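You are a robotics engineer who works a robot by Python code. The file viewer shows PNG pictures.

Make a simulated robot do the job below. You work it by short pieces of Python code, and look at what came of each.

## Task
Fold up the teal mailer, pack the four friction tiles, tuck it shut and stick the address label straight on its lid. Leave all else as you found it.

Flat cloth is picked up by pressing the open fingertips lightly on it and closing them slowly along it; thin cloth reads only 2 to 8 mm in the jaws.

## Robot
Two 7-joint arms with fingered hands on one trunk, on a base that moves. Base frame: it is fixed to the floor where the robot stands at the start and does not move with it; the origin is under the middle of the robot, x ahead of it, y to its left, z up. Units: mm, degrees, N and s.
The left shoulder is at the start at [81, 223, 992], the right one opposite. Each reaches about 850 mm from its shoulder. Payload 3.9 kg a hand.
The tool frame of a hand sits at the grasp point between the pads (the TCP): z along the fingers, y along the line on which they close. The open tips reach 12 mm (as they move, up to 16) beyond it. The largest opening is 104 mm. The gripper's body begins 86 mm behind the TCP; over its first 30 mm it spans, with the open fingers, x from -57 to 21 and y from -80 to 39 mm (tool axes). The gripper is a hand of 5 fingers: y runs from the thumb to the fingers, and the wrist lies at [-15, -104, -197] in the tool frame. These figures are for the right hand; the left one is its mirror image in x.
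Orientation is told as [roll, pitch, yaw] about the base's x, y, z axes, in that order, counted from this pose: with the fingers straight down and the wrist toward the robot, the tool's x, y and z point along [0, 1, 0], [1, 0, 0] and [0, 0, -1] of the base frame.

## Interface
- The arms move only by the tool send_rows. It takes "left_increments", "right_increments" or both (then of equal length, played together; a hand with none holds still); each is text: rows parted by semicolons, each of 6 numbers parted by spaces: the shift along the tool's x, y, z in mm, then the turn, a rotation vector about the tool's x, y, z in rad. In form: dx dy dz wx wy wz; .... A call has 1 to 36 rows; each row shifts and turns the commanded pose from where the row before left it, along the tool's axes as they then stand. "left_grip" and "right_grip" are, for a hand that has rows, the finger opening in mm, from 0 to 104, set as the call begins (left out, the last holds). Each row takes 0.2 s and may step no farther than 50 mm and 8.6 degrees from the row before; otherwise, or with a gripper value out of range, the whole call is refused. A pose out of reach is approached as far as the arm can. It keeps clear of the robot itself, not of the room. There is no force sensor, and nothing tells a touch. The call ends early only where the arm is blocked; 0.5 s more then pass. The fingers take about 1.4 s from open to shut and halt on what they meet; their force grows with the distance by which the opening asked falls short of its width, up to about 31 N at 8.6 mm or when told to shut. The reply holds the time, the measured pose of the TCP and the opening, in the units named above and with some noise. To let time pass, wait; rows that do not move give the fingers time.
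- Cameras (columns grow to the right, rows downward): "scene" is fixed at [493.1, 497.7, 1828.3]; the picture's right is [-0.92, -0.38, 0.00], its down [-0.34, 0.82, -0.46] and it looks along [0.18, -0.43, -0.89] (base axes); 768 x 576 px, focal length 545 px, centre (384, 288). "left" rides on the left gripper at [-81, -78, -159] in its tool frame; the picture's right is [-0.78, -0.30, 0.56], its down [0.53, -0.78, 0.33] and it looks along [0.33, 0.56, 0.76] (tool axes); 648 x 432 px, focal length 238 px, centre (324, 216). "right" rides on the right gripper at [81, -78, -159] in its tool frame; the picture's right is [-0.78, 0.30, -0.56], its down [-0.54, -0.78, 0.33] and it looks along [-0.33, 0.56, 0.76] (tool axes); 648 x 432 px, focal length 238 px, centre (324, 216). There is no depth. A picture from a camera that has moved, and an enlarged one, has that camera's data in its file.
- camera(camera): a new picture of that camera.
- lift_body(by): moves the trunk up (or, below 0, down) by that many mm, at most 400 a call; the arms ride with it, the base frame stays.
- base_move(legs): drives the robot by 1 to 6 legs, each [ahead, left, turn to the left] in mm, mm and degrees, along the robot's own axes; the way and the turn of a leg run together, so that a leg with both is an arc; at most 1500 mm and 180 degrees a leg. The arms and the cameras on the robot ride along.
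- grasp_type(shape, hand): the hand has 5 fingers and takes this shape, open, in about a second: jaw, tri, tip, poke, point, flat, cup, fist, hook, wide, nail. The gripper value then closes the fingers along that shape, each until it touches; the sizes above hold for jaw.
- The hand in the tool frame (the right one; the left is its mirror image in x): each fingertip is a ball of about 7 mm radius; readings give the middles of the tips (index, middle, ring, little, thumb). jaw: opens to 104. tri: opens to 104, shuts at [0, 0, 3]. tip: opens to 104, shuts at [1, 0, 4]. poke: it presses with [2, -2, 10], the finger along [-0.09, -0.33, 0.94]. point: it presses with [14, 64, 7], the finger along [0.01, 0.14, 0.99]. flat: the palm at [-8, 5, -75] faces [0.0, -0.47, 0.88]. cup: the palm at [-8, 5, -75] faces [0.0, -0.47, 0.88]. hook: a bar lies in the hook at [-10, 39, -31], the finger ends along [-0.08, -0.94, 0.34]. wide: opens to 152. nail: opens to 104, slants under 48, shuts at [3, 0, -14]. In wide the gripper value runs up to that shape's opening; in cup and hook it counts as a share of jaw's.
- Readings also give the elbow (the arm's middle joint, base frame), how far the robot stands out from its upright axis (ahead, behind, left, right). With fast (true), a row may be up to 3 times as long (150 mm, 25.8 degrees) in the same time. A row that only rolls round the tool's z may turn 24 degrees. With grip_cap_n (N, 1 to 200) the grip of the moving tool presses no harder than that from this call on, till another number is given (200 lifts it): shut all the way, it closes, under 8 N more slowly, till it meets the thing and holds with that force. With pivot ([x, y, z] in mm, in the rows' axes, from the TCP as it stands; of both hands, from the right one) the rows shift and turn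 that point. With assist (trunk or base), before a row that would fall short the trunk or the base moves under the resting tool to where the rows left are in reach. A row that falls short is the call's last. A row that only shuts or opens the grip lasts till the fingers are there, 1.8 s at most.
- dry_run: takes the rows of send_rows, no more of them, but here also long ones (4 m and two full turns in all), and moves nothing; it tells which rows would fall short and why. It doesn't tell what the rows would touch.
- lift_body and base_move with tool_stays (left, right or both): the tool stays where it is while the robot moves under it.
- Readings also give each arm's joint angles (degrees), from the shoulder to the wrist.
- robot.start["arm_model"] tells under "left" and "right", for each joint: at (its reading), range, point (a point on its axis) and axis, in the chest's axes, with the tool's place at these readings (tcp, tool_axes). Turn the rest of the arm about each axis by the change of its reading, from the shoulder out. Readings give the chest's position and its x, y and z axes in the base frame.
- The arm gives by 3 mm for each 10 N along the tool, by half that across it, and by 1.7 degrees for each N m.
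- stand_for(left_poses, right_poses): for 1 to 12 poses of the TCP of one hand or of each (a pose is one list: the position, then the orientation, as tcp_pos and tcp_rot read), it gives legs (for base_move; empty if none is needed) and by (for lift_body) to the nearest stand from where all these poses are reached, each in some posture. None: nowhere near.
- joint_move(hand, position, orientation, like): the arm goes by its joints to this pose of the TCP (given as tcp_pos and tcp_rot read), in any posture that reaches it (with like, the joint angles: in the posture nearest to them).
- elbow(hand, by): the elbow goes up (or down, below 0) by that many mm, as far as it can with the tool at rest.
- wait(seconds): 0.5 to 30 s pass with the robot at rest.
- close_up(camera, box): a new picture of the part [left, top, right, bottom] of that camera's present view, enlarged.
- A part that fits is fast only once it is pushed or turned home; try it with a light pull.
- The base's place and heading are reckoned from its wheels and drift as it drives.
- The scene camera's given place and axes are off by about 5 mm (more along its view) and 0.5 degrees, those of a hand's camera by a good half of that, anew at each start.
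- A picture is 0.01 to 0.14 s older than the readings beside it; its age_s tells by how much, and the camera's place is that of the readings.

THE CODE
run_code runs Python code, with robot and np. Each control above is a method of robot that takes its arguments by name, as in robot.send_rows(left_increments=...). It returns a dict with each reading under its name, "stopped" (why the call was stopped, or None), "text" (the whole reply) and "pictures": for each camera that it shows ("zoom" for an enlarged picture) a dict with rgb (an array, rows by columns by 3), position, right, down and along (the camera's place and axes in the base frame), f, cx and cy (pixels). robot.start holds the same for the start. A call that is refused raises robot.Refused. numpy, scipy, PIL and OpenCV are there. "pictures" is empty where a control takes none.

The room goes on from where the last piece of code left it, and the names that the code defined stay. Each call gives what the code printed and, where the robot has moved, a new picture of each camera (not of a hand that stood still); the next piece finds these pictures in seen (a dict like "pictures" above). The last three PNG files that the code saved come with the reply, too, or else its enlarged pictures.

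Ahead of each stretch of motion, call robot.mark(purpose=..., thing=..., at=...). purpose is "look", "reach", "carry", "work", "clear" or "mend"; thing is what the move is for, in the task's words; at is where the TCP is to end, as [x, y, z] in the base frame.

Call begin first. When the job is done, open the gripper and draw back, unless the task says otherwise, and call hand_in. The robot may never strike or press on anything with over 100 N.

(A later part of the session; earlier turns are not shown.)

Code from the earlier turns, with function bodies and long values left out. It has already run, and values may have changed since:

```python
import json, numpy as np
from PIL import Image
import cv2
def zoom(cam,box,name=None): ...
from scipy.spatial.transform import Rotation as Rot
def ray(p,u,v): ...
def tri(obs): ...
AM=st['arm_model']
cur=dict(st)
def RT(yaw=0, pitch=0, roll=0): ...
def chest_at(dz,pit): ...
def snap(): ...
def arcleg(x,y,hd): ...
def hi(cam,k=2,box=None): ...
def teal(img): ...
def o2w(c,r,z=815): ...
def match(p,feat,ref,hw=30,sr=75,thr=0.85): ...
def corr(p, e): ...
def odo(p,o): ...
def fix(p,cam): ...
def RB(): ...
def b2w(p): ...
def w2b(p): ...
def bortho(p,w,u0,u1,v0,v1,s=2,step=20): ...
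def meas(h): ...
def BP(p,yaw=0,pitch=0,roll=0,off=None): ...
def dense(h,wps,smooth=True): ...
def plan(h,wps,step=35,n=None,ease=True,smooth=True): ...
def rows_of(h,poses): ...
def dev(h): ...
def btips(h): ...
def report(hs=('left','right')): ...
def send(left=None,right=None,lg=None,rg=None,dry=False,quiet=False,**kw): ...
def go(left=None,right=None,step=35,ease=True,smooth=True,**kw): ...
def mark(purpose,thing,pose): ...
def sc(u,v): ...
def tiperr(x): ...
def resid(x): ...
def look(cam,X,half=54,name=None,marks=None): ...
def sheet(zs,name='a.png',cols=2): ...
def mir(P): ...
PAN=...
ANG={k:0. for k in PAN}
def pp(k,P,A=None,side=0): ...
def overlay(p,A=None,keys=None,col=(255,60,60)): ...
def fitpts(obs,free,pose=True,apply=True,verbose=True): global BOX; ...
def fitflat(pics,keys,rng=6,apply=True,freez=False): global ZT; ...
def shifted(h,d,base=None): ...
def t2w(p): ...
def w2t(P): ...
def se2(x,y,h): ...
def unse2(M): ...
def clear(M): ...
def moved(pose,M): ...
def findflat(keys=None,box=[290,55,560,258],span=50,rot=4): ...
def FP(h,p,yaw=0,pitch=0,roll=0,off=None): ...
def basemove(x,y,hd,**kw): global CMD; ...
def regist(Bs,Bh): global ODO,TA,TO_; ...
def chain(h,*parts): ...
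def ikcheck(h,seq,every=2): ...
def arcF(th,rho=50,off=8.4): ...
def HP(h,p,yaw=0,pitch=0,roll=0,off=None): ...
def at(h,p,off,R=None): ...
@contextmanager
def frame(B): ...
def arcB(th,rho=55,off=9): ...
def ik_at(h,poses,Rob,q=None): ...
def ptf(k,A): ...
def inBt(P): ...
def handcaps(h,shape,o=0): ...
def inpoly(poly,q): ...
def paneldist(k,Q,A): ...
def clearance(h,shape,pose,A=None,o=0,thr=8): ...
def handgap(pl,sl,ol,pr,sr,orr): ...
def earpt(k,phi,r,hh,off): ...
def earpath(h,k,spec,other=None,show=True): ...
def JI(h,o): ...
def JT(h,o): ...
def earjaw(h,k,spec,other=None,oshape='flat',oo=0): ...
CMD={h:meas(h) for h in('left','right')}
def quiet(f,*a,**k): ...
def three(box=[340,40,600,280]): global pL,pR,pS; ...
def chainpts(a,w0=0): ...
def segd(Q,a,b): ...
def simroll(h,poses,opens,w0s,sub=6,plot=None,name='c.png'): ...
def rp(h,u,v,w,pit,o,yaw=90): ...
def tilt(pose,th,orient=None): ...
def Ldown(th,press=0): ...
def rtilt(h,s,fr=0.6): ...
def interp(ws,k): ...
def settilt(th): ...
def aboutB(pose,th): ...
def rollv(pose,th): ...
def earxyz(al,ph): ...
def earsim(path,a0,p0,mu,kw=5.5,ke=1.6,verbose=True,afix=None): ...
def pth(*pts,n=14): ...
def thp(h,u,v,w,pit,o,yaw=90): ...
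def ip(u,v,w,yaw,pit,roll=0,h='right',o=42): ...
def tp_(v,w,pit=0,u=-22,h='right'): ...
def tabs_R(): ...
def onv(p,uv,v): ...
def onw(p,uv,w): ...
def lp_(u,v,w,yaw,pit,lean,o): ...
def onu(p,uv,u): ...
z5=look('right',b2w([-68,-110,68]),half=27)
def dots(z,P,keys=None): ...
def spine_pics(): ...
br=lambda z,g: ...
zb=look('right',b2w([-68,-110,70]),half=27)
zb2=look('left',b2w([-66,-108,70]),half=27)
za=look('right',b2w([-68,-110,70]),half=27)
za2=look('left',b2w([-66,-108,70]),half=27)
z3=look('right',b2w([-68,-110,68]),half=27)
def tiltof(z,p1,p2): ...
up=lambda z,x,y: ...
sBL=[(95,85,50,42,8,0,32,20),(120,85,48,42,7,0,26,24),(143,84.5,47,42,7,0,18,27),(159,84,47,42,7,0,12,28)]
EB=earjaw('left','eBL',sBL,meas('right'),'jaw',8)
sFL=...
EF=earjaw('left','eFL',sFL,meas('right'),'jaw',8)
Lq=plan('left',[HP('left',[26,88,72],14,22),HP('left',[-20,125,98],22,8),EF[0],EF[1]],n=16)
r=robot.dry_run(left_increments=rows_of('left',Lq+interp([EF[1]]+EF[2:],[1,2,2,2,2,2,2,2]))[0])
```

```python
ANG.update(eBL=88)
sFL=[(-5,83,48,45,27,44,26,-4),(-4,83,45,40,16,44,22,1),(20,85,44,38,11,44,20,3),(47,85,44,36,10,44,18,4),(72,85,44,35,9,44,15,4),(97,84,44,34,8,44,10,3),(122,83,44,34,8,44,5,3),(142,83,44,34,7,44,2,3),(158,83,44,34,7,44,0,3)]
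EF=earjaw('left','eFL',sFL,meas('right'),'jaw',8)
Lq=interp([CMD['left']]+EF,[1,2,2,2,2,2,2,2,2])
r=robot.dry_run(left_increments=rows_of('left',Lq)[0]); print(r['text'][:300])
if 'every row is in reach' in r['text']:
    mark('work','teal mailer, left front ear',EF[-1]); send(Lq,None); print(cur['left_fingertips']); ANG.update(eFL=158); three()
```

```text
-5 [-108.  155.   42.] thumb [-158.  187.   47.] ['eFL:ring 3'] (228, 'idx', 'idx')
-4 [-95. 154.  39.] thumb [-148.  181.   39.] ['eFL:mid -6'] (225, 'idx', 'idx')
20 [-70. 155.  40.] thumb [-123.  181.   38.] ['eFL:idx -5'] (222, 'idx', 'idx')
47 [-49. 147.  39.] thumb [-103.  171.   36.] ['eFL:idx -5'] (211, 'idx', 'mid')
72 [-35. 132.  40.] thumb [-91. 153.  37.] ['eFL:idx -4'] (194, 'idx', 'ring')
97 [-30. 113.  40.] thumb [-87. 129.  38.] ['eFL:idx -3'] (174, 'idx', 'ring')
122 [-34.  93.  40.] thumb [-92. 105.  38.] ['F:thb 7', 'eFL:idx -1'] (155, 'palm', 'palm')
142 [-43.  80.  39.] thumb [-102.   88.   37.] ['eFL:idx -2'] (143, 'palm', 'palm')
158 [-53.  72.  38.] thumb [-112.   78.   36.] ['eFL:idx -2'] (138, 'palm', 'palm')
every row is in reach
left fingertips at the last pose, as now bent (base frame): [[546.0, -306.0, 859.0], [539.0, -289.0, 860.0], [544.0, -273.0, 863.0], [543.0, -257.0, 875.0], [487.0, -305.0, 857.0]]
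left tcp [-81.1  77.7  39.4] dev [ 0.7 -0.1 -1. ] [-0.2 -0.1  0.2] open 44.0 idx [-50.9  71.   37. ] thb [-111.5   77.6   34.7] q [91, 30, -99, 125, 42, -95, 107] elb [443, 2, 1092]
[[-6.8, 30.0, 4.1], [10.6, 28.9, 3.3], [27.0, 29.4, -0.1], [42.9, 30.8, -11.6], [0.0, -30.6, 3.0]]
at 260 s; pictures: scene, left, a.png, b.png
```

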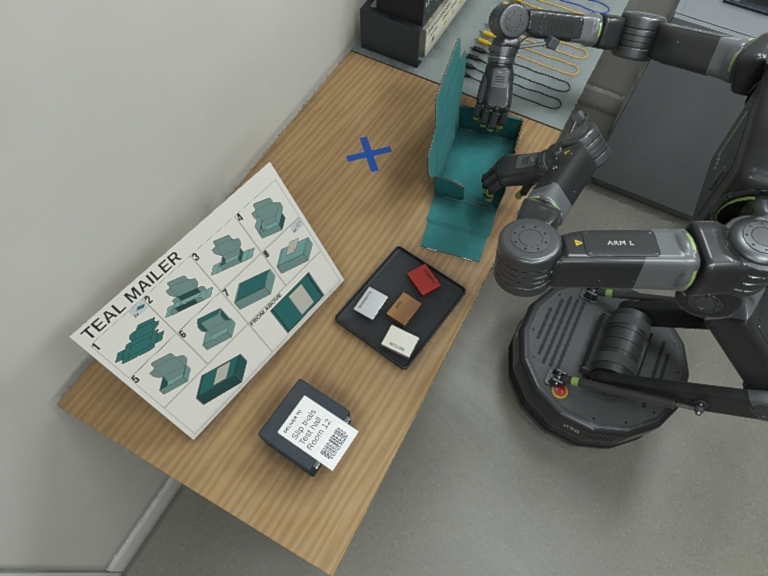

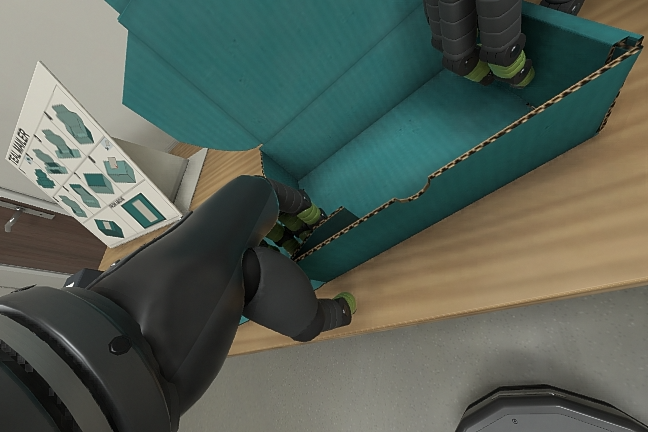

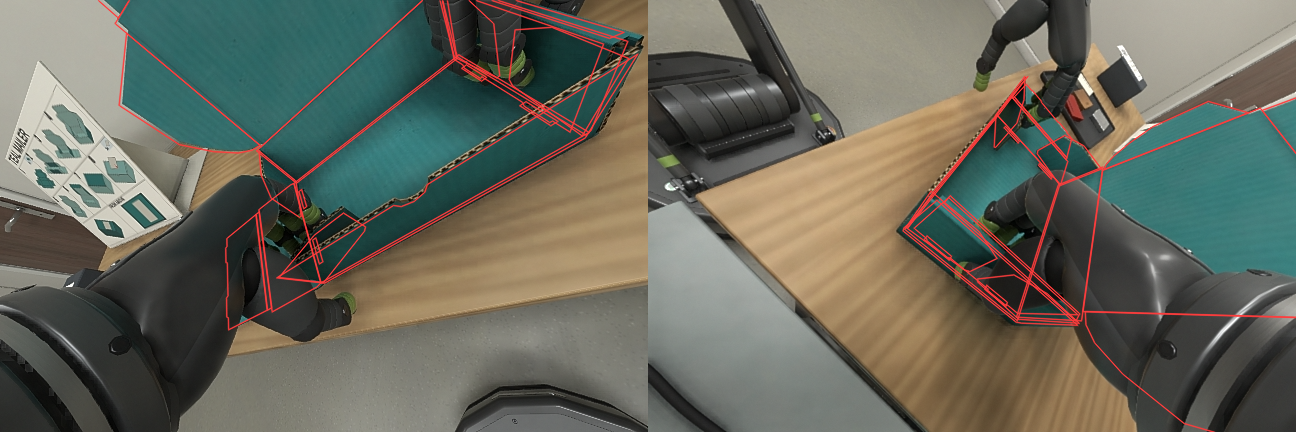

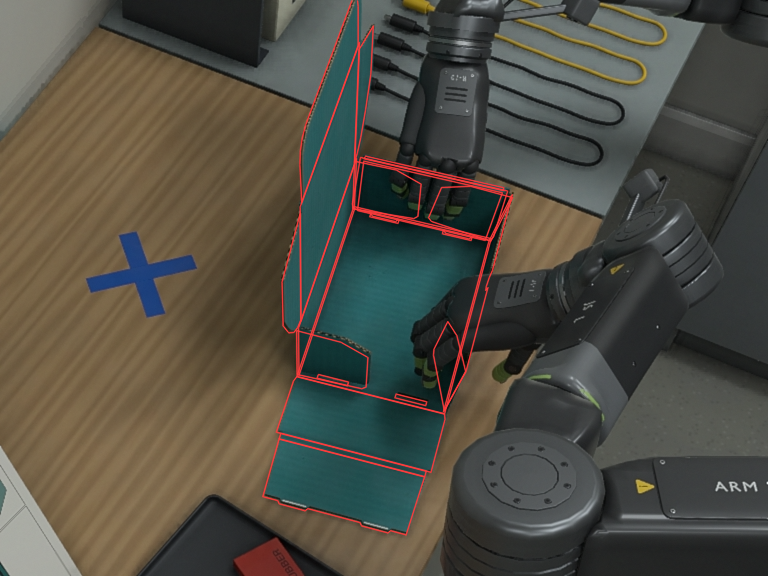

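```python
ANG.update(eFL=86)
def aboutR(pose,th,orient=None):
    c=b2w([0,-114,0]); ax=RB()@np.array([1.,0,0]); Q=Rot.from_rotvec(np.radians(th)*ax).as_matrix(); Qo=Rot.from_rotvec(np.radians(th if orient is None else orient)*ax).as_matrix()
    return c+Q@(pose[0]-c),Qo@pose[1]
R0=CMD['right']; Rm0=meas('right')
def Rtilt(th,pit):
    p=aboutR((b2w([-16,-110,35.5]),R0[1]),th,pit); return shifted('right',[0,0,-7.5],p)
print(w2b(Rtilt(13,21)[0]).round(1), (Rtilt(13,21)[1][:,2]@RB()).round(2))
Lpre=HP('left',[-22,272,92],86,60)
Lq=plan('left',[HP('left',[-80,84,88],6,4),HP('left',[-60,190,135],45,28),Lpre],n=18)
R=[R0]*8+interp([R0,Rtilt(0,5),Rtilt(13,21)],[2,7])+[Rtilt(13,21)]
for i,p in enumerate(Lq):
    A=dict(ANG); th=np.interp(i,[9,16],[0,13]); A.update(tr=th,tz=114*np.sin(np.radians(th)))
    print(w2b(p[0]).round(),clearance('left','jaw',p,A,o=44,thr=25),end='; ')
print()
def pin(o,s,d=48): 
    a,b=np.radians([o,o+s]); return 113+67.3*np.cos(a)+d*np.cos(b),1.4+67.3*np.sin(a)+d*np.sin(b)
loop=[(25,10,50),(55,18,22),(80,24,-5),(62,58,-18),(36,98,-28)]
LW=[HP('left',[-18,*pin(o,s)],90,pt) for o,s,pt in loop]
ikcheck('left',Lq[::3]+[Lpre,HP('left',[-18,220,75],88,62)]+LW,1); ikcheck('right',[Rtilt(13,21)],1)
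r=robot.dry_run(left_increments=rows_of('left',Lq)[0],right_increments=rows_of('right',R)[0]); print(r['text'][:200])
```

```text
[ -16.  -118.1   28. ] [ 0.    0.36 -0.93]
[-81.  80.  68.] ['F:idx 18', 'eFL:ring -2']; [-80.  84.  88.] ['F:thb 25', 'eFL:ring 15']; [-79.  91.  98.] []; [-77. 101. 107.] []; [-74. 115. 116.] []; [-71. 132. 123.] []; [-68. 151. 129.] []; [-65. 170. 133.] []; [-61. 186. 135.] []; [-57. 200. 135.] []; [-53. 213. 133.] []; [-48. 224. 130.] []; [-44. 235. 126.] []; [-39. 244. 120.] []; [-35. 252. 114.] ['iL:thb 24']; [-30. 260. 108.] ['iL:thb 18']; [-26. 266. 100.] []; [-22. 272.  92.] ['iL:idx 23']; 
0 [96, 31, -99, 126, 47, -93, 105] 0 0 [440, 9, 1121]
1 [97, 42, -95, 134, 42, -85, 92] 0 0 [410, 66, 1123]
2 [88, 65, -87, 140, 35, -60, 69] 0 0 [319, 159, 1099]
3 [79, 84, -84, 133, 50, -19, 36] 0 0 [221, 205, 1104]
4 [4, 70, -4, 115, 134, -32, -63] 0 0 [185, 191, 1001]
5 [14, 39, 11, 95, 123, -74, -68] 0 0 [216, 89, 871]
6 [22, 32, 13, 81, 124, -90, -75] 0 0 [251, 56, 860]
7 [24, 26, 9, 80, 121, -88, -77] 0 0 [262, 23, 846]
8 [26, 32, 2, 82, 116, -86, -75] 0 0 [269, 47, 863]
9 [45, 43, -23, 97, 101, -78, -48] 0 0 [328, 85, 940]
10 [75, 38, -57, 95, 90, -83, -28] 0 0 [409, 49, 1035]
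11 [87, 36, -74, 92, 92, -84, -24] 0 0 [427, 34, 1084]
12 [92, 33, -85, 90, 91, -85, -22] 0 0 [435, 19, 1104]
0 [66, 26, -50, 56, 112, -90, -88] 0 0 [345, -711, 983]
left hand would fall short: row 11 (row 11: the arm can't take that pose from this posture; short by 3.0 mm and 2.0 degrees; another posture of the arm reaches the last pose; with assist the robot loo
at 260 s; pictures: scene
```

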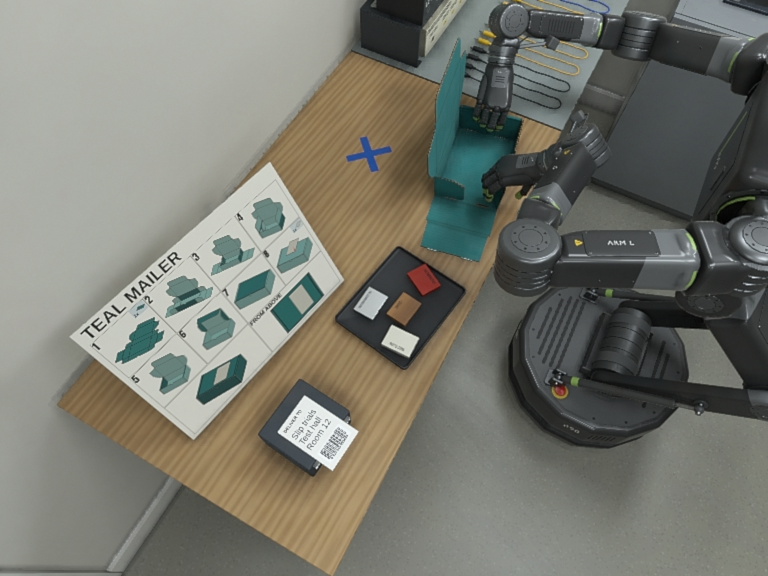

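```python
import inspect
report()
print(cur['robot x, y, heading'], [k for k in cur])
three()
```

```text
left tcp [-81.1  77.7  39.4] dev [ 0.7 -0.1 -1. ] [-0.2 -0.1  0.2] open 44.0 idx [-50.9  71.   37. ] thb [-111.5   77.6   34.7] q [91, 30, -99, 125, 42, -95, 107] elb [443, 2, 1092]
right tcp [ -16.5 -111.5   35.1] dev [-0.5 -1.5  7.1] [ 0.2 -0.5  0.1] open 3.4 idx [ -23.2 -105.1   31.6] thb [ -17.3 -121.9   33.7] q [72, 25, -59, 66, 98, -90, -73] elb [364, -708, 1010]
[75.4, -327.6, -6.0] ['stopped', 'text', 'clock', 'left_tcp_pos', 'left_tcp_rot', 'left_opening', 'left_shape', 'left_fingertips', 'left_joint angles', 'left_elbow', 'right_tcp_pos', 'right_tcp_rot', 'right_opening', 'right_shape', 'right_fingertips', 'right_joint angles', 'right_elbow', 'trunk travel left (down, up)', 'robot x, y, heading', 'stands out', 'chest position', 'chest axes', 'pictures', 'arm_model', "left joints allow a turn about the tool's z of", "right joints allow a turn about the tool's z of"]
at 260 s; pictures: a.png, b.png
```

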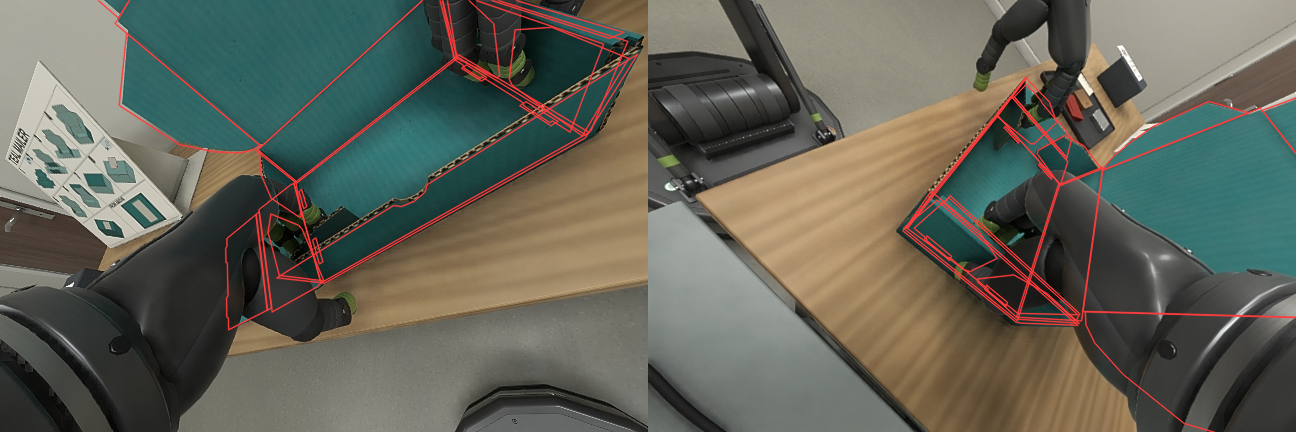

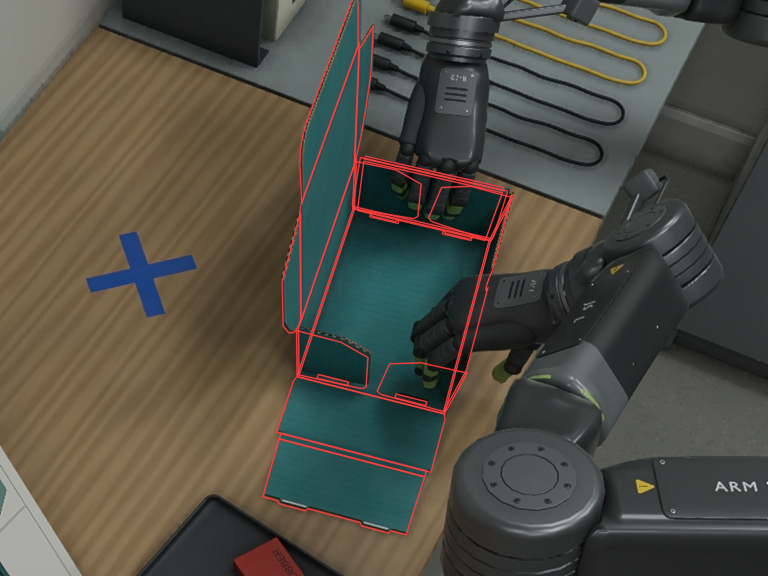

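```python
p=robot.camera(camera='scene')['pictures']['scene']; Image.fromarray(p['rgb']).save('a.png')
z=zoom('scene',[30,140,430,440],'b.png')
print(AM['left']['range'], cur['chest position'], cur['chest axes'], cur['trunk travel left (down, up)'])
print(PAN)
```

```text
[[-66.0, 170.0], [-23.0, 147.0], [-147.0, 147.0], [2.0, 144.0], [-164.0, 164.0], [-115.0, 115.0], [-172.0, 172.0]] [74.6, -330.2, 1120.1] [[0.9908, -0.1031, -0.0872], [0.1035, 0.9946, -0.0003], [0.0868, -0.0088, 0.9962]] [-235.0, 156.0]
{'base': (None, None, None, [(-71.3, 113), (71.3, 113), (71.3, -113), (-71.3, -113)]), 'F': ('base', (-71.3, 0), (0, 1), [(-71.3, 110), (-138.3, 110), (-138.3, 11), (-131, 8), (-127.5, 0), (-131, -8), (-138.3, -11), (-138.3, -110), (-71.3, -110)]), 'B': ('base', (71.3, 0), (0, -1), [(71.3, 110), (139, 110), (139, -110), (71.3, -110)]), 'lid': ('B', (139, 0), (0, -1), [(139, 102), (278.3, 102), (278.3, -102), (139, -102)]), 'tuck': ('lid', (278.3, 0), (0, -1), [(278.3, 97), (318, 97), (329, 94), (336, 87), (339.3, 76), (339.3, -76), (336, -87), (329, -94), (318, -97), (278.3, -97)]), 'eFL': ('F', (0, 110), (1, 0), [(-73.8, 110), (-73.8, 173), (-77.5, 177), (-120.5, 177), (-133.5, 151.5), (-136.5, 110)]), 'eBL': ('B', (0, 110), (1, 0), [(73.8, 110), (73.8, 173), (77.5, 177), (120.5, 177), (133.5, 151.5), (136.5, 110)]), 'oL': ('base', (0, 113), (1, 0), [(-71.3, 113), (-73, 119), (-73, 180.3), (73, 180.3), (73, 119), (71.3, 113)]), 'sL': ('oL', (0, 180.3), (1, 0), [(-68.6, 180.3), (-68.6, 186.8), (68.6, 186.8), (68.6, 180.3)]), 'iL': ('sL', (0, 186.8), (1, 0), [(-68.5, 186.8), (-66, 251.6), (-52, 251.6), (-50, 254.5), (-26, 254.5), (-24, 251.6), (24, 251.6), (26, 254.5), (50, 254.5), (52, 251.6), (66, 251.6), (68.5, 186.8)]), 'dL': ('lid', (0, 102), (1, 0), [(141, 102), (143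, 113), (151, 126), (170, 143), (198, 159.7), (251.5, 159.7), (271, 102)]), 'eFR': ('F', (0, -110), (-1, 0), [(-73.8, -110), (-73.8, -173), (-77.5, -177), (-120.5, -177), (-133.5, -151.5), (-136.5, -110)]), 'eBR': ('B', (0, -110), (-1, 0), [(73.8, -110), (73.8, -173), (77.5, -177), (120.5, -177), (133.5, -151.5), (136.5, -110)]), 'oR': ('base', (0, -113), (-1, 0), [(-71.3, -113), (-73, -119), (-73, -180.3), (73, -180.3), (73, -119), (71.3, -113)]), 'sR': ('oR', (0, -180.3), (-1, 0), [(-68.6, -180.3), (-68.6, -186.8), (68.6, -186.8), (68.6, -180.3)]), 'iR': ('sR', (0, -186.8), (-1, 0), [(-68.5, -186.8), (-66, -251.6), (-52, -251.6), (-50, -254.5), (-26, -254.5), (-24, -251.6), (24, -251.6), (26, -254.5), (50, -254.5), (52, -251.6), (66, -251.6), (68.5, -186.8)]), 'dR': ('lid', (0, -102), (-1, 0), [(141, -102), (143, -113), (151, -126), (170, -143), (198, -159.7), (251.5, -159.7), (271, -102)])}
at 260 s; pictures: a.png, b.png
```

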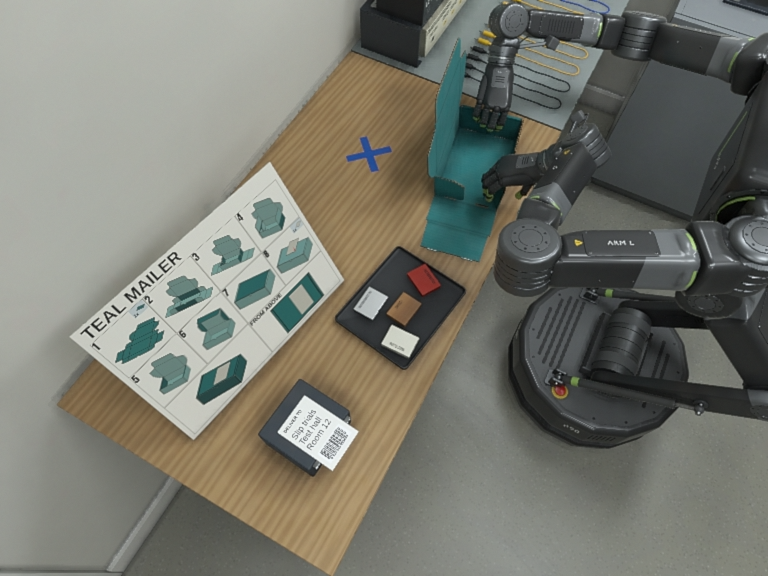

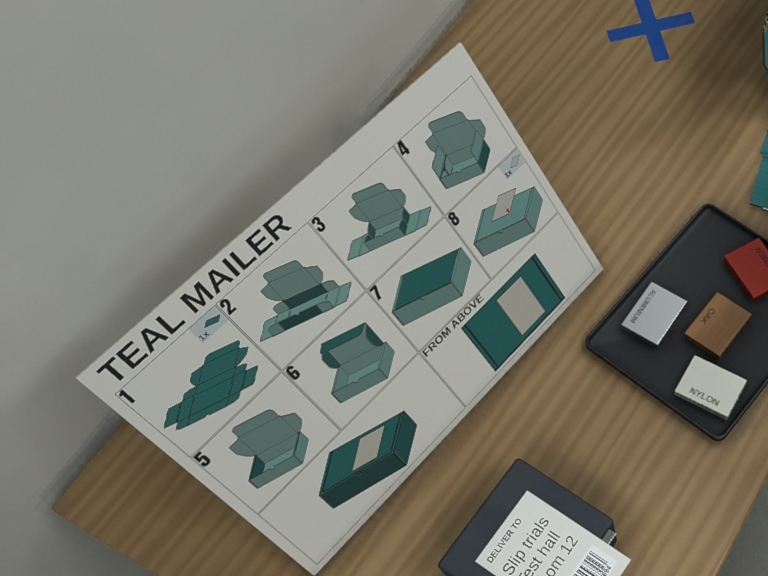

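```python
Lpre=HP('left',[-22,272,92],86,60)
routes={
'a':[HP('left',[-78,82,100],0,0),HP('left',[-45,150,125],45,0),HP('left',[-20,215,120],86,15),Lpre],
'b':[HP('left',[-78,82,100],0,0),HP('left',[-30,150,125],40,5),HP('left',[-10,220,120],80,30),Lpre],
'c':[HP('left',[-78,82,100],0,5),HP('left',[-20,130,130],30,30),HP('left',[-10,200,120],70,55),Lpre],
'd':[HP('left',[-78,82,100],0,0),HP('left',[-55,130,115],50,-10),HP('left',[-30,200,110],86,0),Lpre],
}
for k,w in routes.items():
    s=plan('left',w,step=36)
    print(k,len(s)); ikcheck('left',s,3)
    r=robot.dry_run(left_increments=rows_of('left',s[:36])[0]); print(r['text'])
```

```text
a 25
0 [98, 30, -100, 125, 50, -93, 107] 0 0 [442, 2, 1129]
3 [103, 35, -97, 125, 57, -87, 96] 0 0 [428, 29, 1156]
6 [100, 46, -91, 126, 60, -76, 71] 0 0 [398, 84, 1138]
9 [95, 56, -85, 122, 71, -64, 37] 0 0 [360, 127, 1118]
12 [86, 64, -77, 114, 92, -53, -4] 0 0 [322, 157, 1096]
15 [73, 65, -63, 102, 116, -59, -44] 0 0 [310, 161, 1067]
18 [47, 65, -37, 96, 130, -62, -65] 0 0 [277, 166, 1015]
21 [25, 49, -5, 89, 128, -75, -72] 0 0 [253, 122, 920]
24 [21, 34, 11, 81, 126, -89, -76] 0 0 [249, 63, 863]
every row is in reach
left fingertips at the last pose, as now bent (base frame): [[557.0, -123.0, 937.0], [574.0, -120.0, 936.0], [589.0, -114.0, 939.0], [604.0, -102.0, 945.0], [558.0, -91.0, 885.0]]
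b 22
0 [98, 30, -100, 125, 50, -93, 107] 0 0 [442, 2, 1129]
3 [103, 36, -97, 126, 56, -87, 95] 0 0 [427, 33, 1153]
6 [98, 49, -90, 126, 57, -73, 68] 0 0 [387, 97, 1130]
9 [91, 62, -83, 122, 68, -54, 33] 0 0 [335, 147, 1107]
12 [79, 71, -75, 114, 101, -37, -16] 0 0 [288, 177, 1087]
15 [53, 68, -48, 101, 130, -51, -61] 0 0 [276, 173, 1037]
18 [25, 52, -9, 91, 130, -69, -71] 0 0 [251, 132, 930]
21 [21, 34, 10, 81, 127, -88, -76] 0 0 [248, 65, 865]
every row is in reach
left fingertips at the last pose, as now bent (base frame): [[557.0, -123.0, 937.0], [574.0, -120.0, 936.0], [589.0, -114.0, 939.0], [604.0, -102.0, 945.0], [558.0, -91.0, 885.0]]
c 20
0 [98, 29, -100, 126, 48, -94, 109] 0 0 [443, 0, 1127]
3 [102, 34, -99, 130, 45, -92, 103] 0 0 [431, 26, 1147]
6 [92, 49, -92, 134, 28, -77, 86] 0 0 [388, 97, 1105]
9 [79, 66, -85, 133, 14, -45, 74] 0 0 [311, 162, 1076]
12 [60, 75, -71, 123, -3, -6, 80] 0 0 [256, 188, 1061]
15 [33, 70, -42, 107, -7, 28, 76] 0 0 [237, 183, 1015]
18 [34, 67, -42, 88, -7, 60, 74] 0 0 [246, 174, 1001]
19 [36, 66, -44, 81, -7, 70, 73] 0 0 [252, 170, 997]
every row is in reach
left fingertips at the last pose, as now bent (base frame): [[557.0, -123.0, 936.0], [574.0, -120.0, 935.0], [589.0, -114.0, 938.0], [604.0, -102.0, 945.0], [558.0, -91.0, 885.0]]
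d 27
0 [98, 30, -100, 125, 50, -93, 107] 0 0 [442, 2, 1130]
3 [103, 34, -97, 124, 59, -87, 95] 0 0 [430, 26, 1156]
6 [101, 41, -93, 122, 64, -78, 71] 0 0 [413, 61, 1144]
9 [97, 47, -87, 117, 75, -71, 41] 0 0 [396, 87, 1129]
12 [91, 53, -81, 112, 88, -66, 6] 0 0 [370, 116, 1107]
15 [83, 59, -72, 104, 104, -67, -31] 0 0 [345, 138, 1084]
18 [63, 66, -55, 101, 121, -61, -54] 0 0 [294, 167, 1049]
21 [34, 62, -24, 94, 131, -65, -70] 0 0 [258, 161, 983]
24 [22, 43, 2, 86, 126, -81, -73] 0 0 [246, 101, 894]
26 [22, 33, 12, 81, 125, -89, -75] 0 0 [250, 58, 861]
every row is in reach
left fingertips at the last pose, as now bent (base frame): [[557.0, -123.0, 937.0], [574.0, -120.0, 936.0], [589.0, -114.0, 939.0], [604.0, -102.0, 946.0], [558.0, -92.0, 885.0]]
at 260 s; pictures: scene
```

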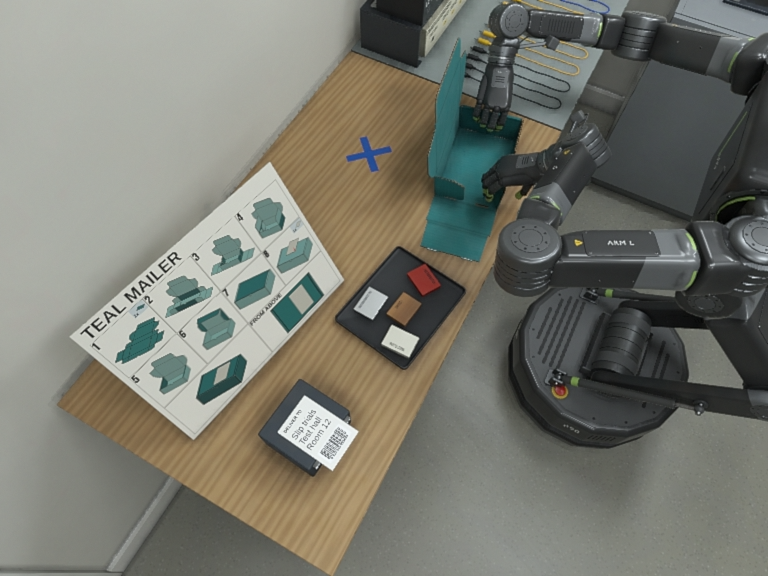

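```python
print(w2b(R0[0]), w2b(CMD['right'][0]), np.degrees(Rot.from_matrix(R0[1].T@CMD['right'][1]).magnitude()))
sL=plan('left',routes['b'],step=36)
sR=[R0]*16+interp([R0,Rtilt(0,5),Rtilt(13,21)],[2,7])
for i,p in enumerate(sL+[sL[-1]]*3):
    th=0 if i<18 else 13*(i-17)/7
    A=dict(ANG); A['tr']=th; A['tz']=114*np.sin(np.radians(th))
    print(i,clearance('left','jaw',p,A,44,6),end='; ')
r=send(left=sL,right=sR,dry=True)
```

```text
[ -16.00051013 -109.99960028   27.99983798] [ -16.00051013 -109.99960028   27.99983798] 0.0
0 ['eFL:ring -2']; 1 []; 2 []; 3 []; 4 []; 5 []; 6 []; 7 []; 8 []; 9 []; 10 []; 11 []; 12 []; 13 []; 14 []; 15 []; 16 []; 17 []; 18 []; 19 []; 20 []; 21 []; 22 []; 23 []; 24 []; every row is in reach
left fingertips at the last pose, as now bent (base frame): [[557.0, -123.0, 937.0], [574.0, -120.0, 936.0], [589.0, -114.0, 939.0], [604.0, -102.0, 945.0], [558.0, -91.0, 885.0]]
right fingertips at the last pose, as now bent (base frame): [[589.0, -487.0, 848.0], [606.0, -485.0, 849.0], [622.0, -485.0, 852.0], [637.0, -484.0, 866.0], [597.0, -503.0, 843.0]]
at 260 s; pictures: scene
```

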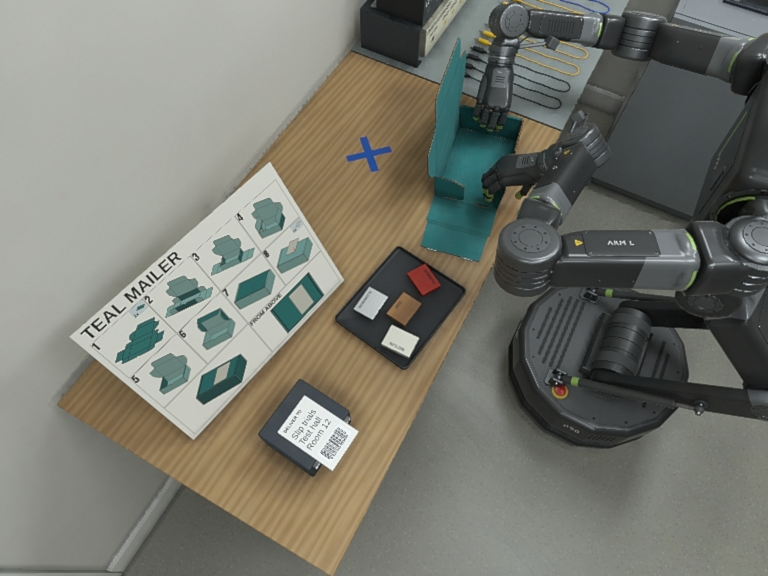

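```python
mark('reach','left side flap of the teal mailer',Lpre)
r=send(left=sL,right=sR,lg=50)
ANG['tr']=12; ANG['tz']=114*np.sin(np.radians(12))
three([330,20,610,300])
```

```text
left tcp [-21.6 272.4  91.8] dev [ 0.4  0.4 -0.2] [-0.2  0.1  0.1] open 49.6 idx [-26.5 251.9 118.2] thb [-22.  286.4  61.2] q [27, 61, -28, 81, 164, -71, -100] elb [246, 160, 966]
right tcp [ -17.1 -119.3   34.6] dev [-1.1 -1.2  6.6] [-0.1 -0.9  0.2] open 3.3 idx [ -25.8 -108.9   33.1] thb [ -17.6 -126.    30. ] q [66, 26, -49, 58, 111, -91, -87] elb [344, -715, 982]
at 266 s; pictures: scene, right, left, a.png, b.png
```

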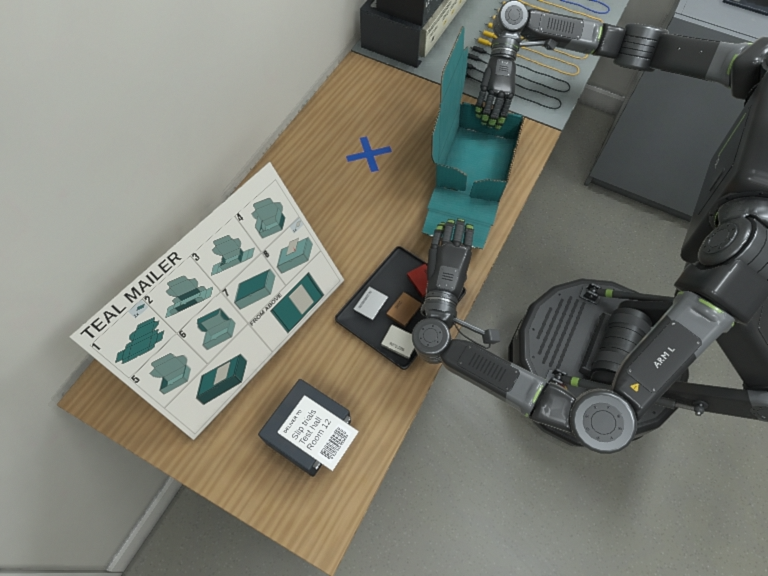

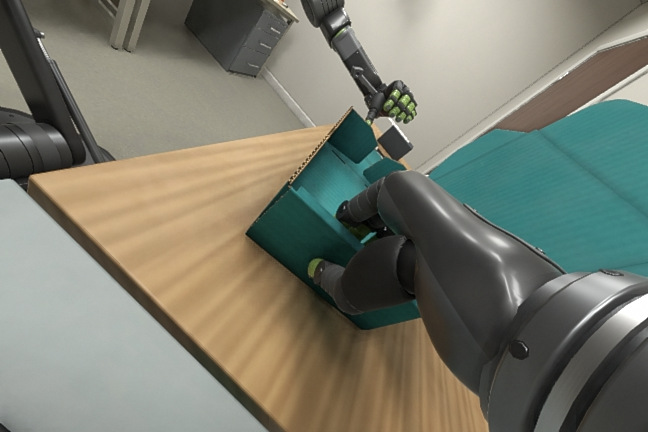

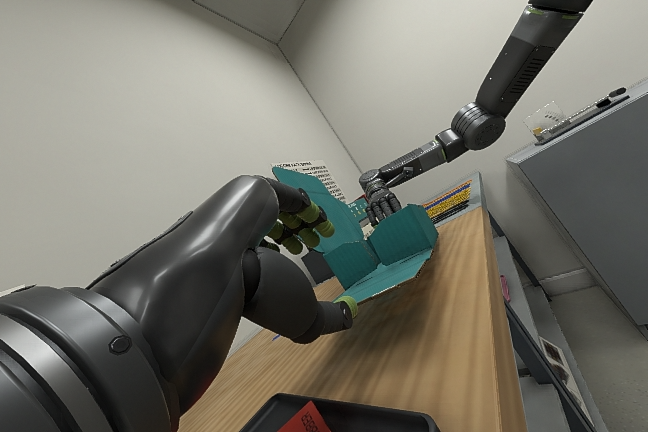

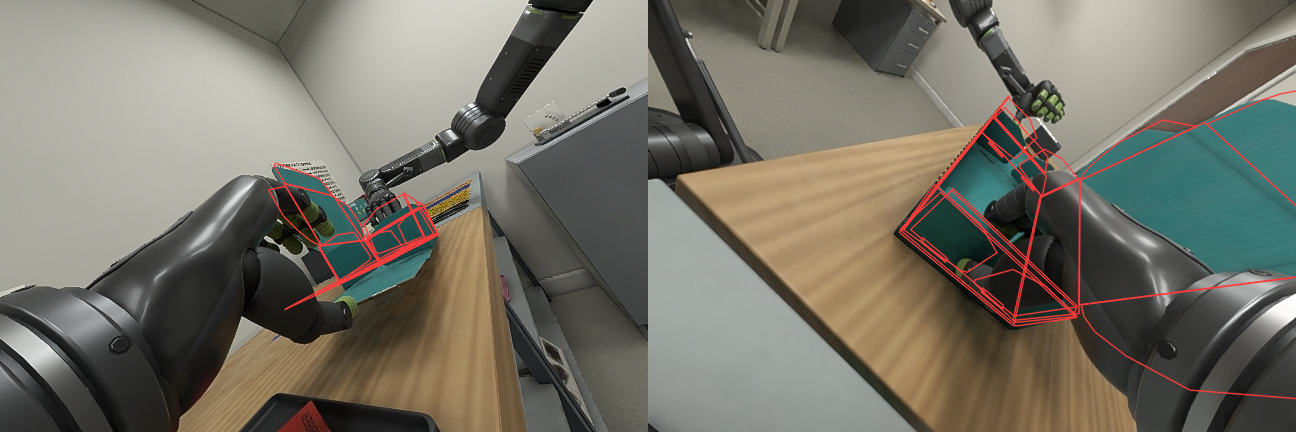

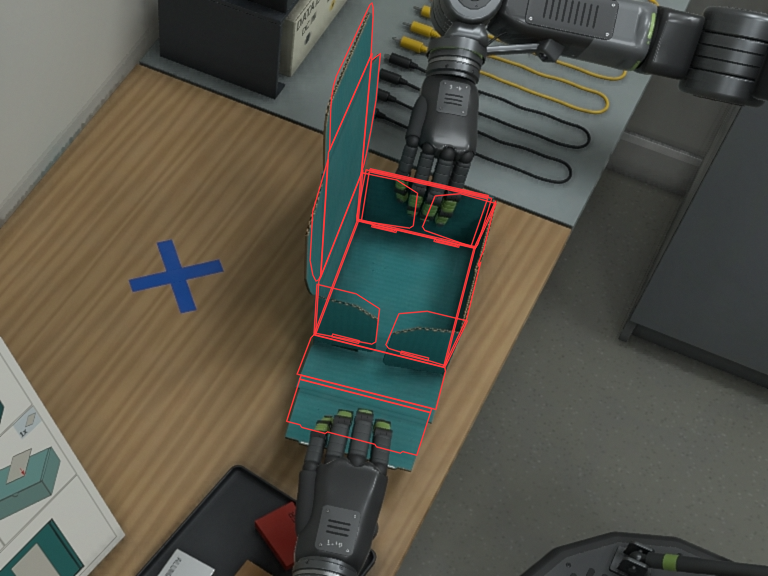

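```python
zL=fix(zoom('left',[315,190,477,298]),'left'); zL2=fix(zoom('left',[318,235,453,325]),'left'); zS=fix(zoom('scene',[410,150,530,240]),'scene'); zS2=fix(zoom('scene',[405,180,513,261]),'scene')
Image.fromarray(zL['rgb']).save('a.png'); Image.fromarray(zL2['rgb']).save('b.png'); Image.fromarray(zS2['rgb']).save('c.png'); print(zL['rgb'].shape,zS2['rgb'].shape)
```

```text
(432, 648, 3) (576, 768, 3)
at 266 s; pictures: a.png, b.png, c.png
```

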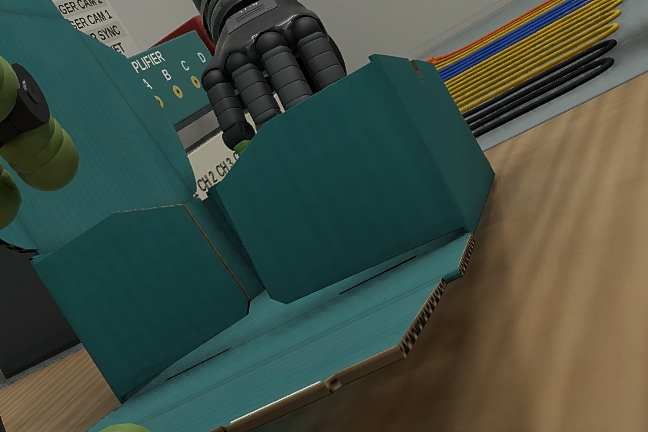

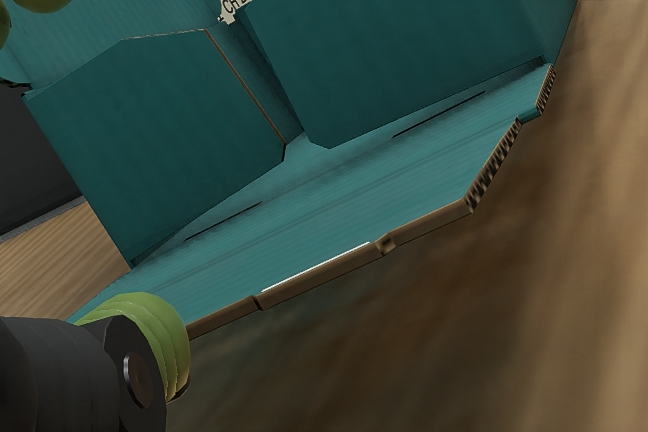

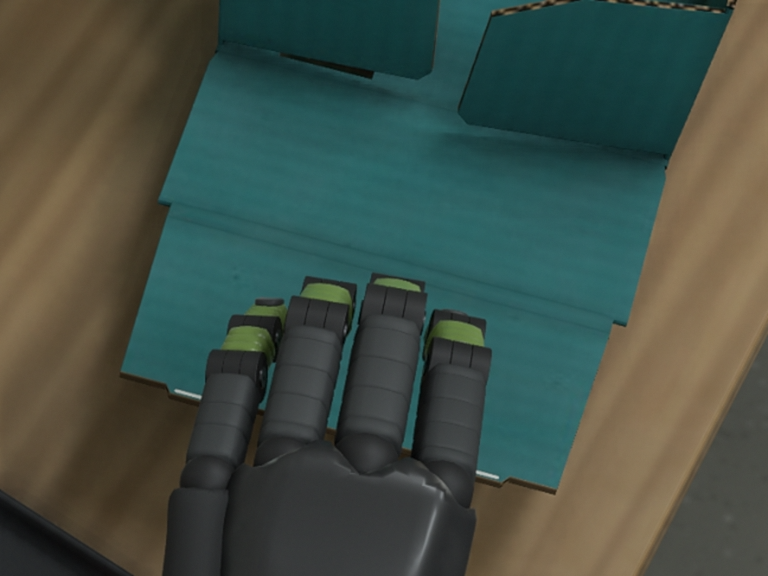

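```python
obs=[(zL2,(463,198),'iL',(-66,251.6),1),(zL2,(255,295),'iL',(-24,251.6),1),(zL2,(537,111),'oL',(-73,180.3),1),(zL2,(550,64),'base',(-71.3,113),1),
(zS2,(556,489),'iL',(-66,251.6),1),(zS2,(122,373),'iL',(66,251.6),1),(zS2,(627,323),'oL',(-73,180.3),1),(zS2,(160,201),'oL',(73,180.3),1),(zS2,(665,166),'base',(-71.3,113),1),(zS2,(217,52),'base',(71.3,113),1)]
fitpts(obs,['tr','tz','tp','oL'],apply=False)
print('corner tri',w2b(tri([(zL2,(463,198)),(zS2,(556,489))])[0]) if True else '')
```

```text
{'tr': np.float64(23.3), 'tz': np.float64(-16.2), 'tp': np.float64(0.1), 'oL': np.float64(-15.3)} box [ 601.9 -368.3    4.3] shift [-2.2  5.4 -0.4] res [0.3, 0.2, -0.0, 0.4, -0.3, -0.9, -0.4, 0.9, 0.7, 0.3, -0.8, -0.2, 0.6, -0.2, -0.4, -0.4, -0.1, 0.1, 0.7, 0.3]
Traceback (most recent call last):
  File "code168", line 5, in <module>
    print('corner tri',w2b(tri([(zL2,(463,198)),(zS2,(556,489))])[0]) if True else '')
                           ~~~^^^^^^^^^^^^^^^^^^^^^^^^^^^^^^^^^^^
  File "code4", line 14, in tri
    for p,u,v in obs:
        ^^^^^
ValueError: not enough values to unpack (expected 3, got 2)
at 266 s; pictures: none, as the robot has not moved
```

```python
for a,b in (((463,198),(556,489)),((537,111),(627,323)),((550,64),(665,166))):
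    t=tri([(zL2,*a),(zS2,*b)]); print(t if not isinstance(t,tuple) else (w2b(t[0]).round(1),t[1]))
ANG['tr']=8; ANG['tz']=114*np.sin(np.radians(8))
fitpts(obs,['tz','tp','oL'],apply=False)
print('loop' in globals() and loop, 'LW' in globals() and LW)
```

```text
(array([-65.5, 246. ,  51. ]), array([0.3, 0.3]))
(array([-73.1, 175.3,  39.8]), array([0., 0.]))
(array([-72.7, 108.7,  31.9]), array([0.4, 0.4]))
{'tz': np.float64(12.9), 'tp': np.float64(0.1), 'oL': np.float64(-0.0)} box [ 602.6 -376.9    4.3] shift [-1.5 -3.2 -0.4] res [0.3, 0.3, 0.0, 0.4, -0.3, -1.0, -0.4, 0.8, 0.7, 0.3, -0.8, -0.2, 0.6, -0.3, -0.4, -0.5, -0.1, 0.3, 0.6, 0.4]
[(25, 10, 50), (55, 18, 22), (80, 24, -5), (62, 58, -18), (36, 98, -28)] [(array([ 568.74355644, -162.50295315,  878.37387796]), array([[ 0.99665894,  0.05250031,  0.06256743],
       [ 0.08167598, -0.64064002, -0.76348504],
       [-0.        ,  0.76604444, -0.64278761]])), (array([ 572.63772627, -210.02193318,  923.43156087]), array([[ 0.99665894,  0.07572865,  0.03059636],
       [ 0.08167598, -0.92408607, -0.37335501],
       [ 0.        ,  0.37460659, -0.92718385]])), (array([ 576.93071896, -262.40758725,  935.25175664]), array([[ 0.99665894,  0.08136518, -0.00711853],
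       [ 0.08167598, -0.99286635,  0.08686455],
       [ 0.        , -0.08715574, -0.9961947 ]])), (array([ 576.31642047, -254.91155114,  923.39159238]), array([[ 0.99665894,  0.07767847, -0.02523927],
       [ 0.08167598, -0.94787898,  0.30798455],
       [ 0.        , -0.30901699, -0.95105652]])), (array([ 575.21315722, -241.44887582,  896.4862579 ]), array([[ 0.99665894,  0.07211561, -0.03834455],
       [ 0.08167598, -0.87999761,  0.46790303],
       [ 0.        , -0.46947156, -0.88294759]]))]
at 266 s; pictures: none, as the robot has not moved
```

```python
ANG['tr']=8; ANG['tz']=13.0
Lg=HP('left',[-18,222,50],90,50)
sL=plan('left',[HP('left',[-19,251,57],89,52),Lg],step=16)
A=dict(ANG)
for p in sL: print(w2b(p[0]).round(),clearance('left','jaw',p,A,50,24))
full=sL+interp([Lg]+LW,[5,4,4,4,4])
ikcheck('left',full,3)
r=robot.dry_run(left_increments=rows_of('left',full)[0]); print(r['text'])
print([w2b(p[0]).round(1) for p in LW])
```

```text
[-21. 269.  81.] []
[-20. 263.  69.] ['iL:thb 21']
[-19. 255.  60.] ['iL:thb 19', 'table:thb 24']
[-19. 245.  54.] ['iL:thb 18', 'table:thb 19']
[-18. 233.  51.] ['iL:thb 14', 'table:thb 16']
[-18. 222.  50.] ['iL:thb 8', 'table:thb 15']
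0 [21, 39, 3, 80, 131, -84, -80] 0 0 [246, 87, 878]
3 [24, 35, 2, 79, 120, -87, -78] 0 0 [261, 67, 870]
6 [26, 33, 1, 81, 117, -86, -76] 0 0 [267, 55, 865]
9 [26, 33, 1, 82, 117, -85, -75] 0 0 [268, 53, 865]
12 [32, 39, -9, 91, 109, -80, -63] 0 0 [290, 78, 897]
15 [53, 43, -33, 98, 98, -78, -42] 0 0 [350, 85, 965]
18 [76, 38, -59, 95, 91, -82, -28] 0 0 [410, 51, 1040]
21 [86, 37, -72, 93, 93, -83, -25] 0 0 [423, 41, 1079]
24 [92, 34, -82, 91, 93, -83, -23] 0 0 [431, 28, 1102]
26 [94, 33, -87, 90, 92, -84, -22] 0 0 [435, 20, 1110]
every row is in reach
left fingertips at the last pose, as now bent (base frame): [[572.0, -269.0, 878.0], [588.0, -266.0, 878.0], [605.0, -267.0, 882.0], [621.0, -273.0, 891.0], [573.0, -211.0, 909.0]]
[array([-18. , 213.3,  57.4]), array([-18. , 165.6, 102.4]), array([-18. , 113.1, 114.3]), array([-18. , 120.6, 102.4]), array([-18. , 134.1,  75.5])]
at 266 s; pictures: scene
```

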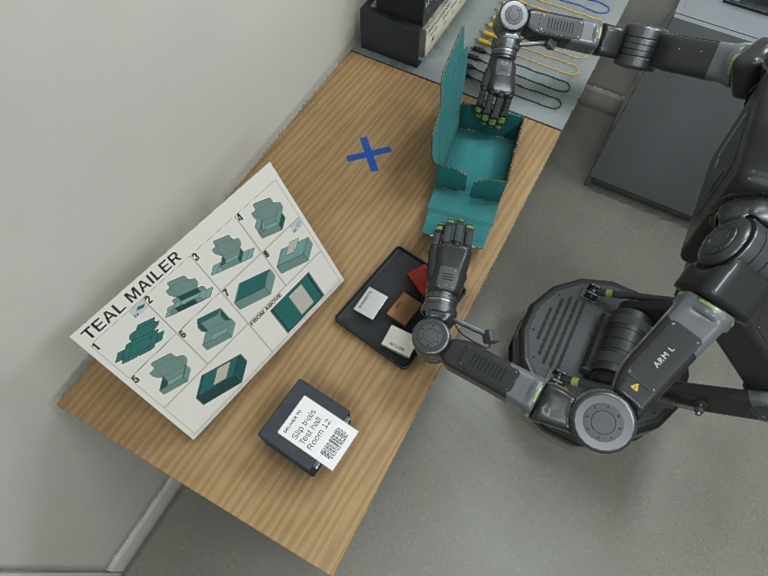

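```python
mark('reach','left side flap of the teal mailer',Lg)
send(left=sL,quiet=True)
r=send(left=[Lg],lg=0)
print(btips('left'))
three([330,20,610,300])
```

```text
left tcp [-17.2 223.   49.7] dev [ 0.8  1.  -0.3] [-0.7 -0.   0.1] open 2.0 idx [-23.6 216.7  50. ] thb [-17.6 227.3  42. ] q [30, 51, -26, 81, 143, -71, -90] elb [268, 125, 932]
[[-23.6 216.7  50. ]
 [ -7.  219.7  51.1]
 [ 10.8 219.5  52.6]
 [ 25.6 230.4  59.5]
 [-17.6 227.3  42. ]]
at 270 s; pictures: scene, left, a.png, b.png
```

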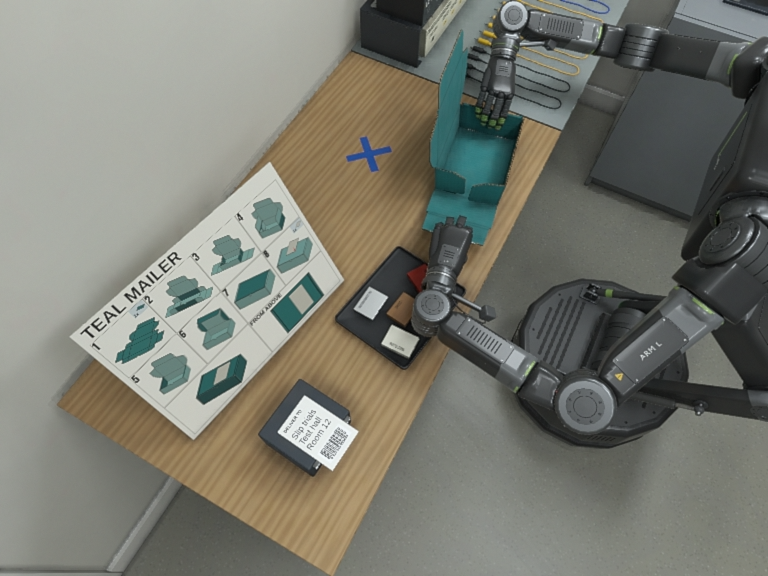

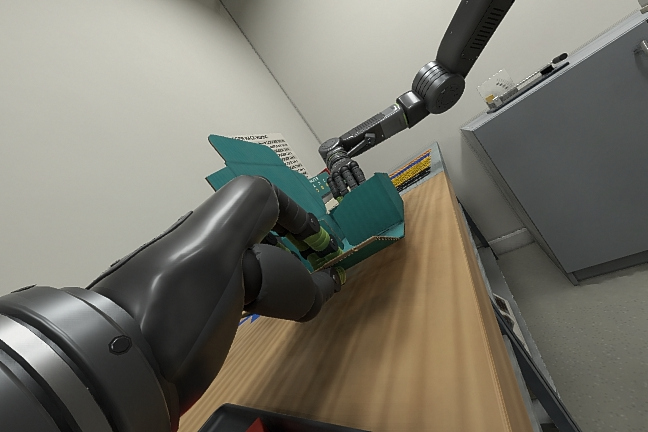

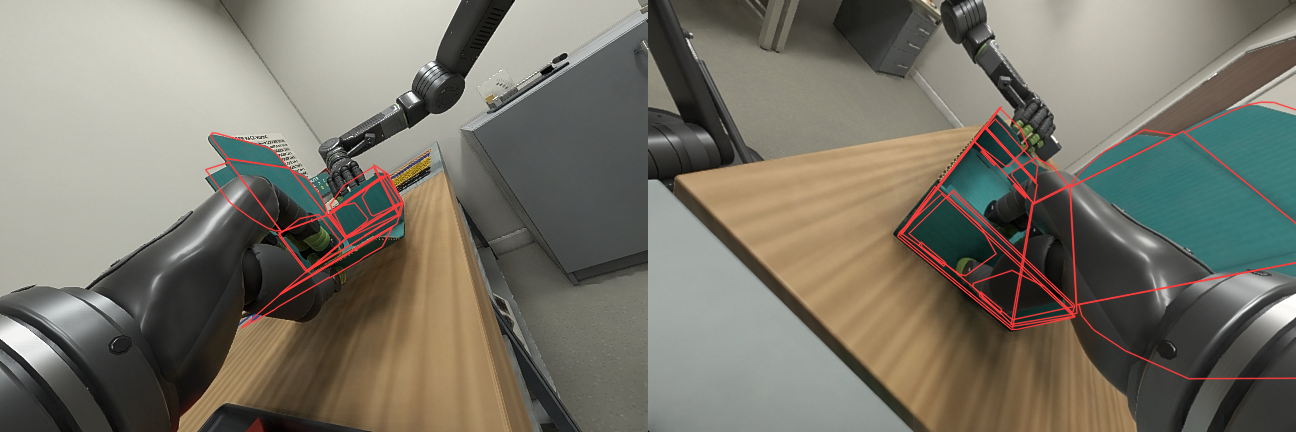

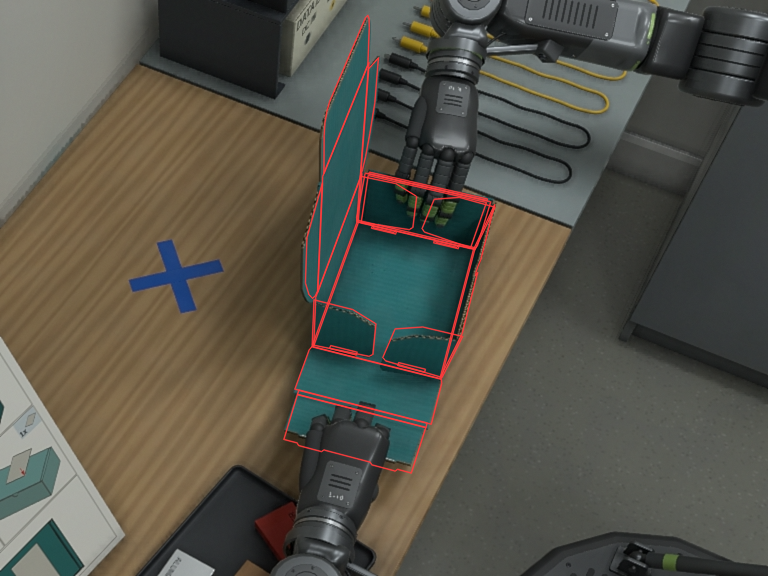

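```python
Rd=Rtilt(0,-8)
sL=interp([Lg]+LW,[4,4,4,3,3]); sR=interp([CMD['right'],Rtilt(0,2),Rd],[4,3])
mark('work','left side wall of the teal mailer',LW[-1])
r=send(left=sL,right=sR)
ANG.update(tr=0,tz=0,oL=36,sL=95,iL=3)
three([330,20,610,300])
```

```text
left tcp [-19.2 134.6  78.3] dev [-1.2  0.5  2.8] [ 0.2  0.2 -0.7] open 0.0 idx [-24.5 134.1  74.1] thb [-19.5 143.1  81. ] q [84, 32, -72, 91, 84, -94, -23] elb [437, 14, 1066]
right tcp [ -16.6 -109.1   33.8] dev [-0.6  0.9  5.8] [ 0.2 -0.7  0.3] open 3.1 idx [ -23.6 -102.5   29.2] thb [ -15.9 -120.    33.9] q [74, 23, -61, 69, 92, -91, -69] elb [372, -696, 1016]
at 274 s; pictures: scene, right, left, a.png, b.png
```

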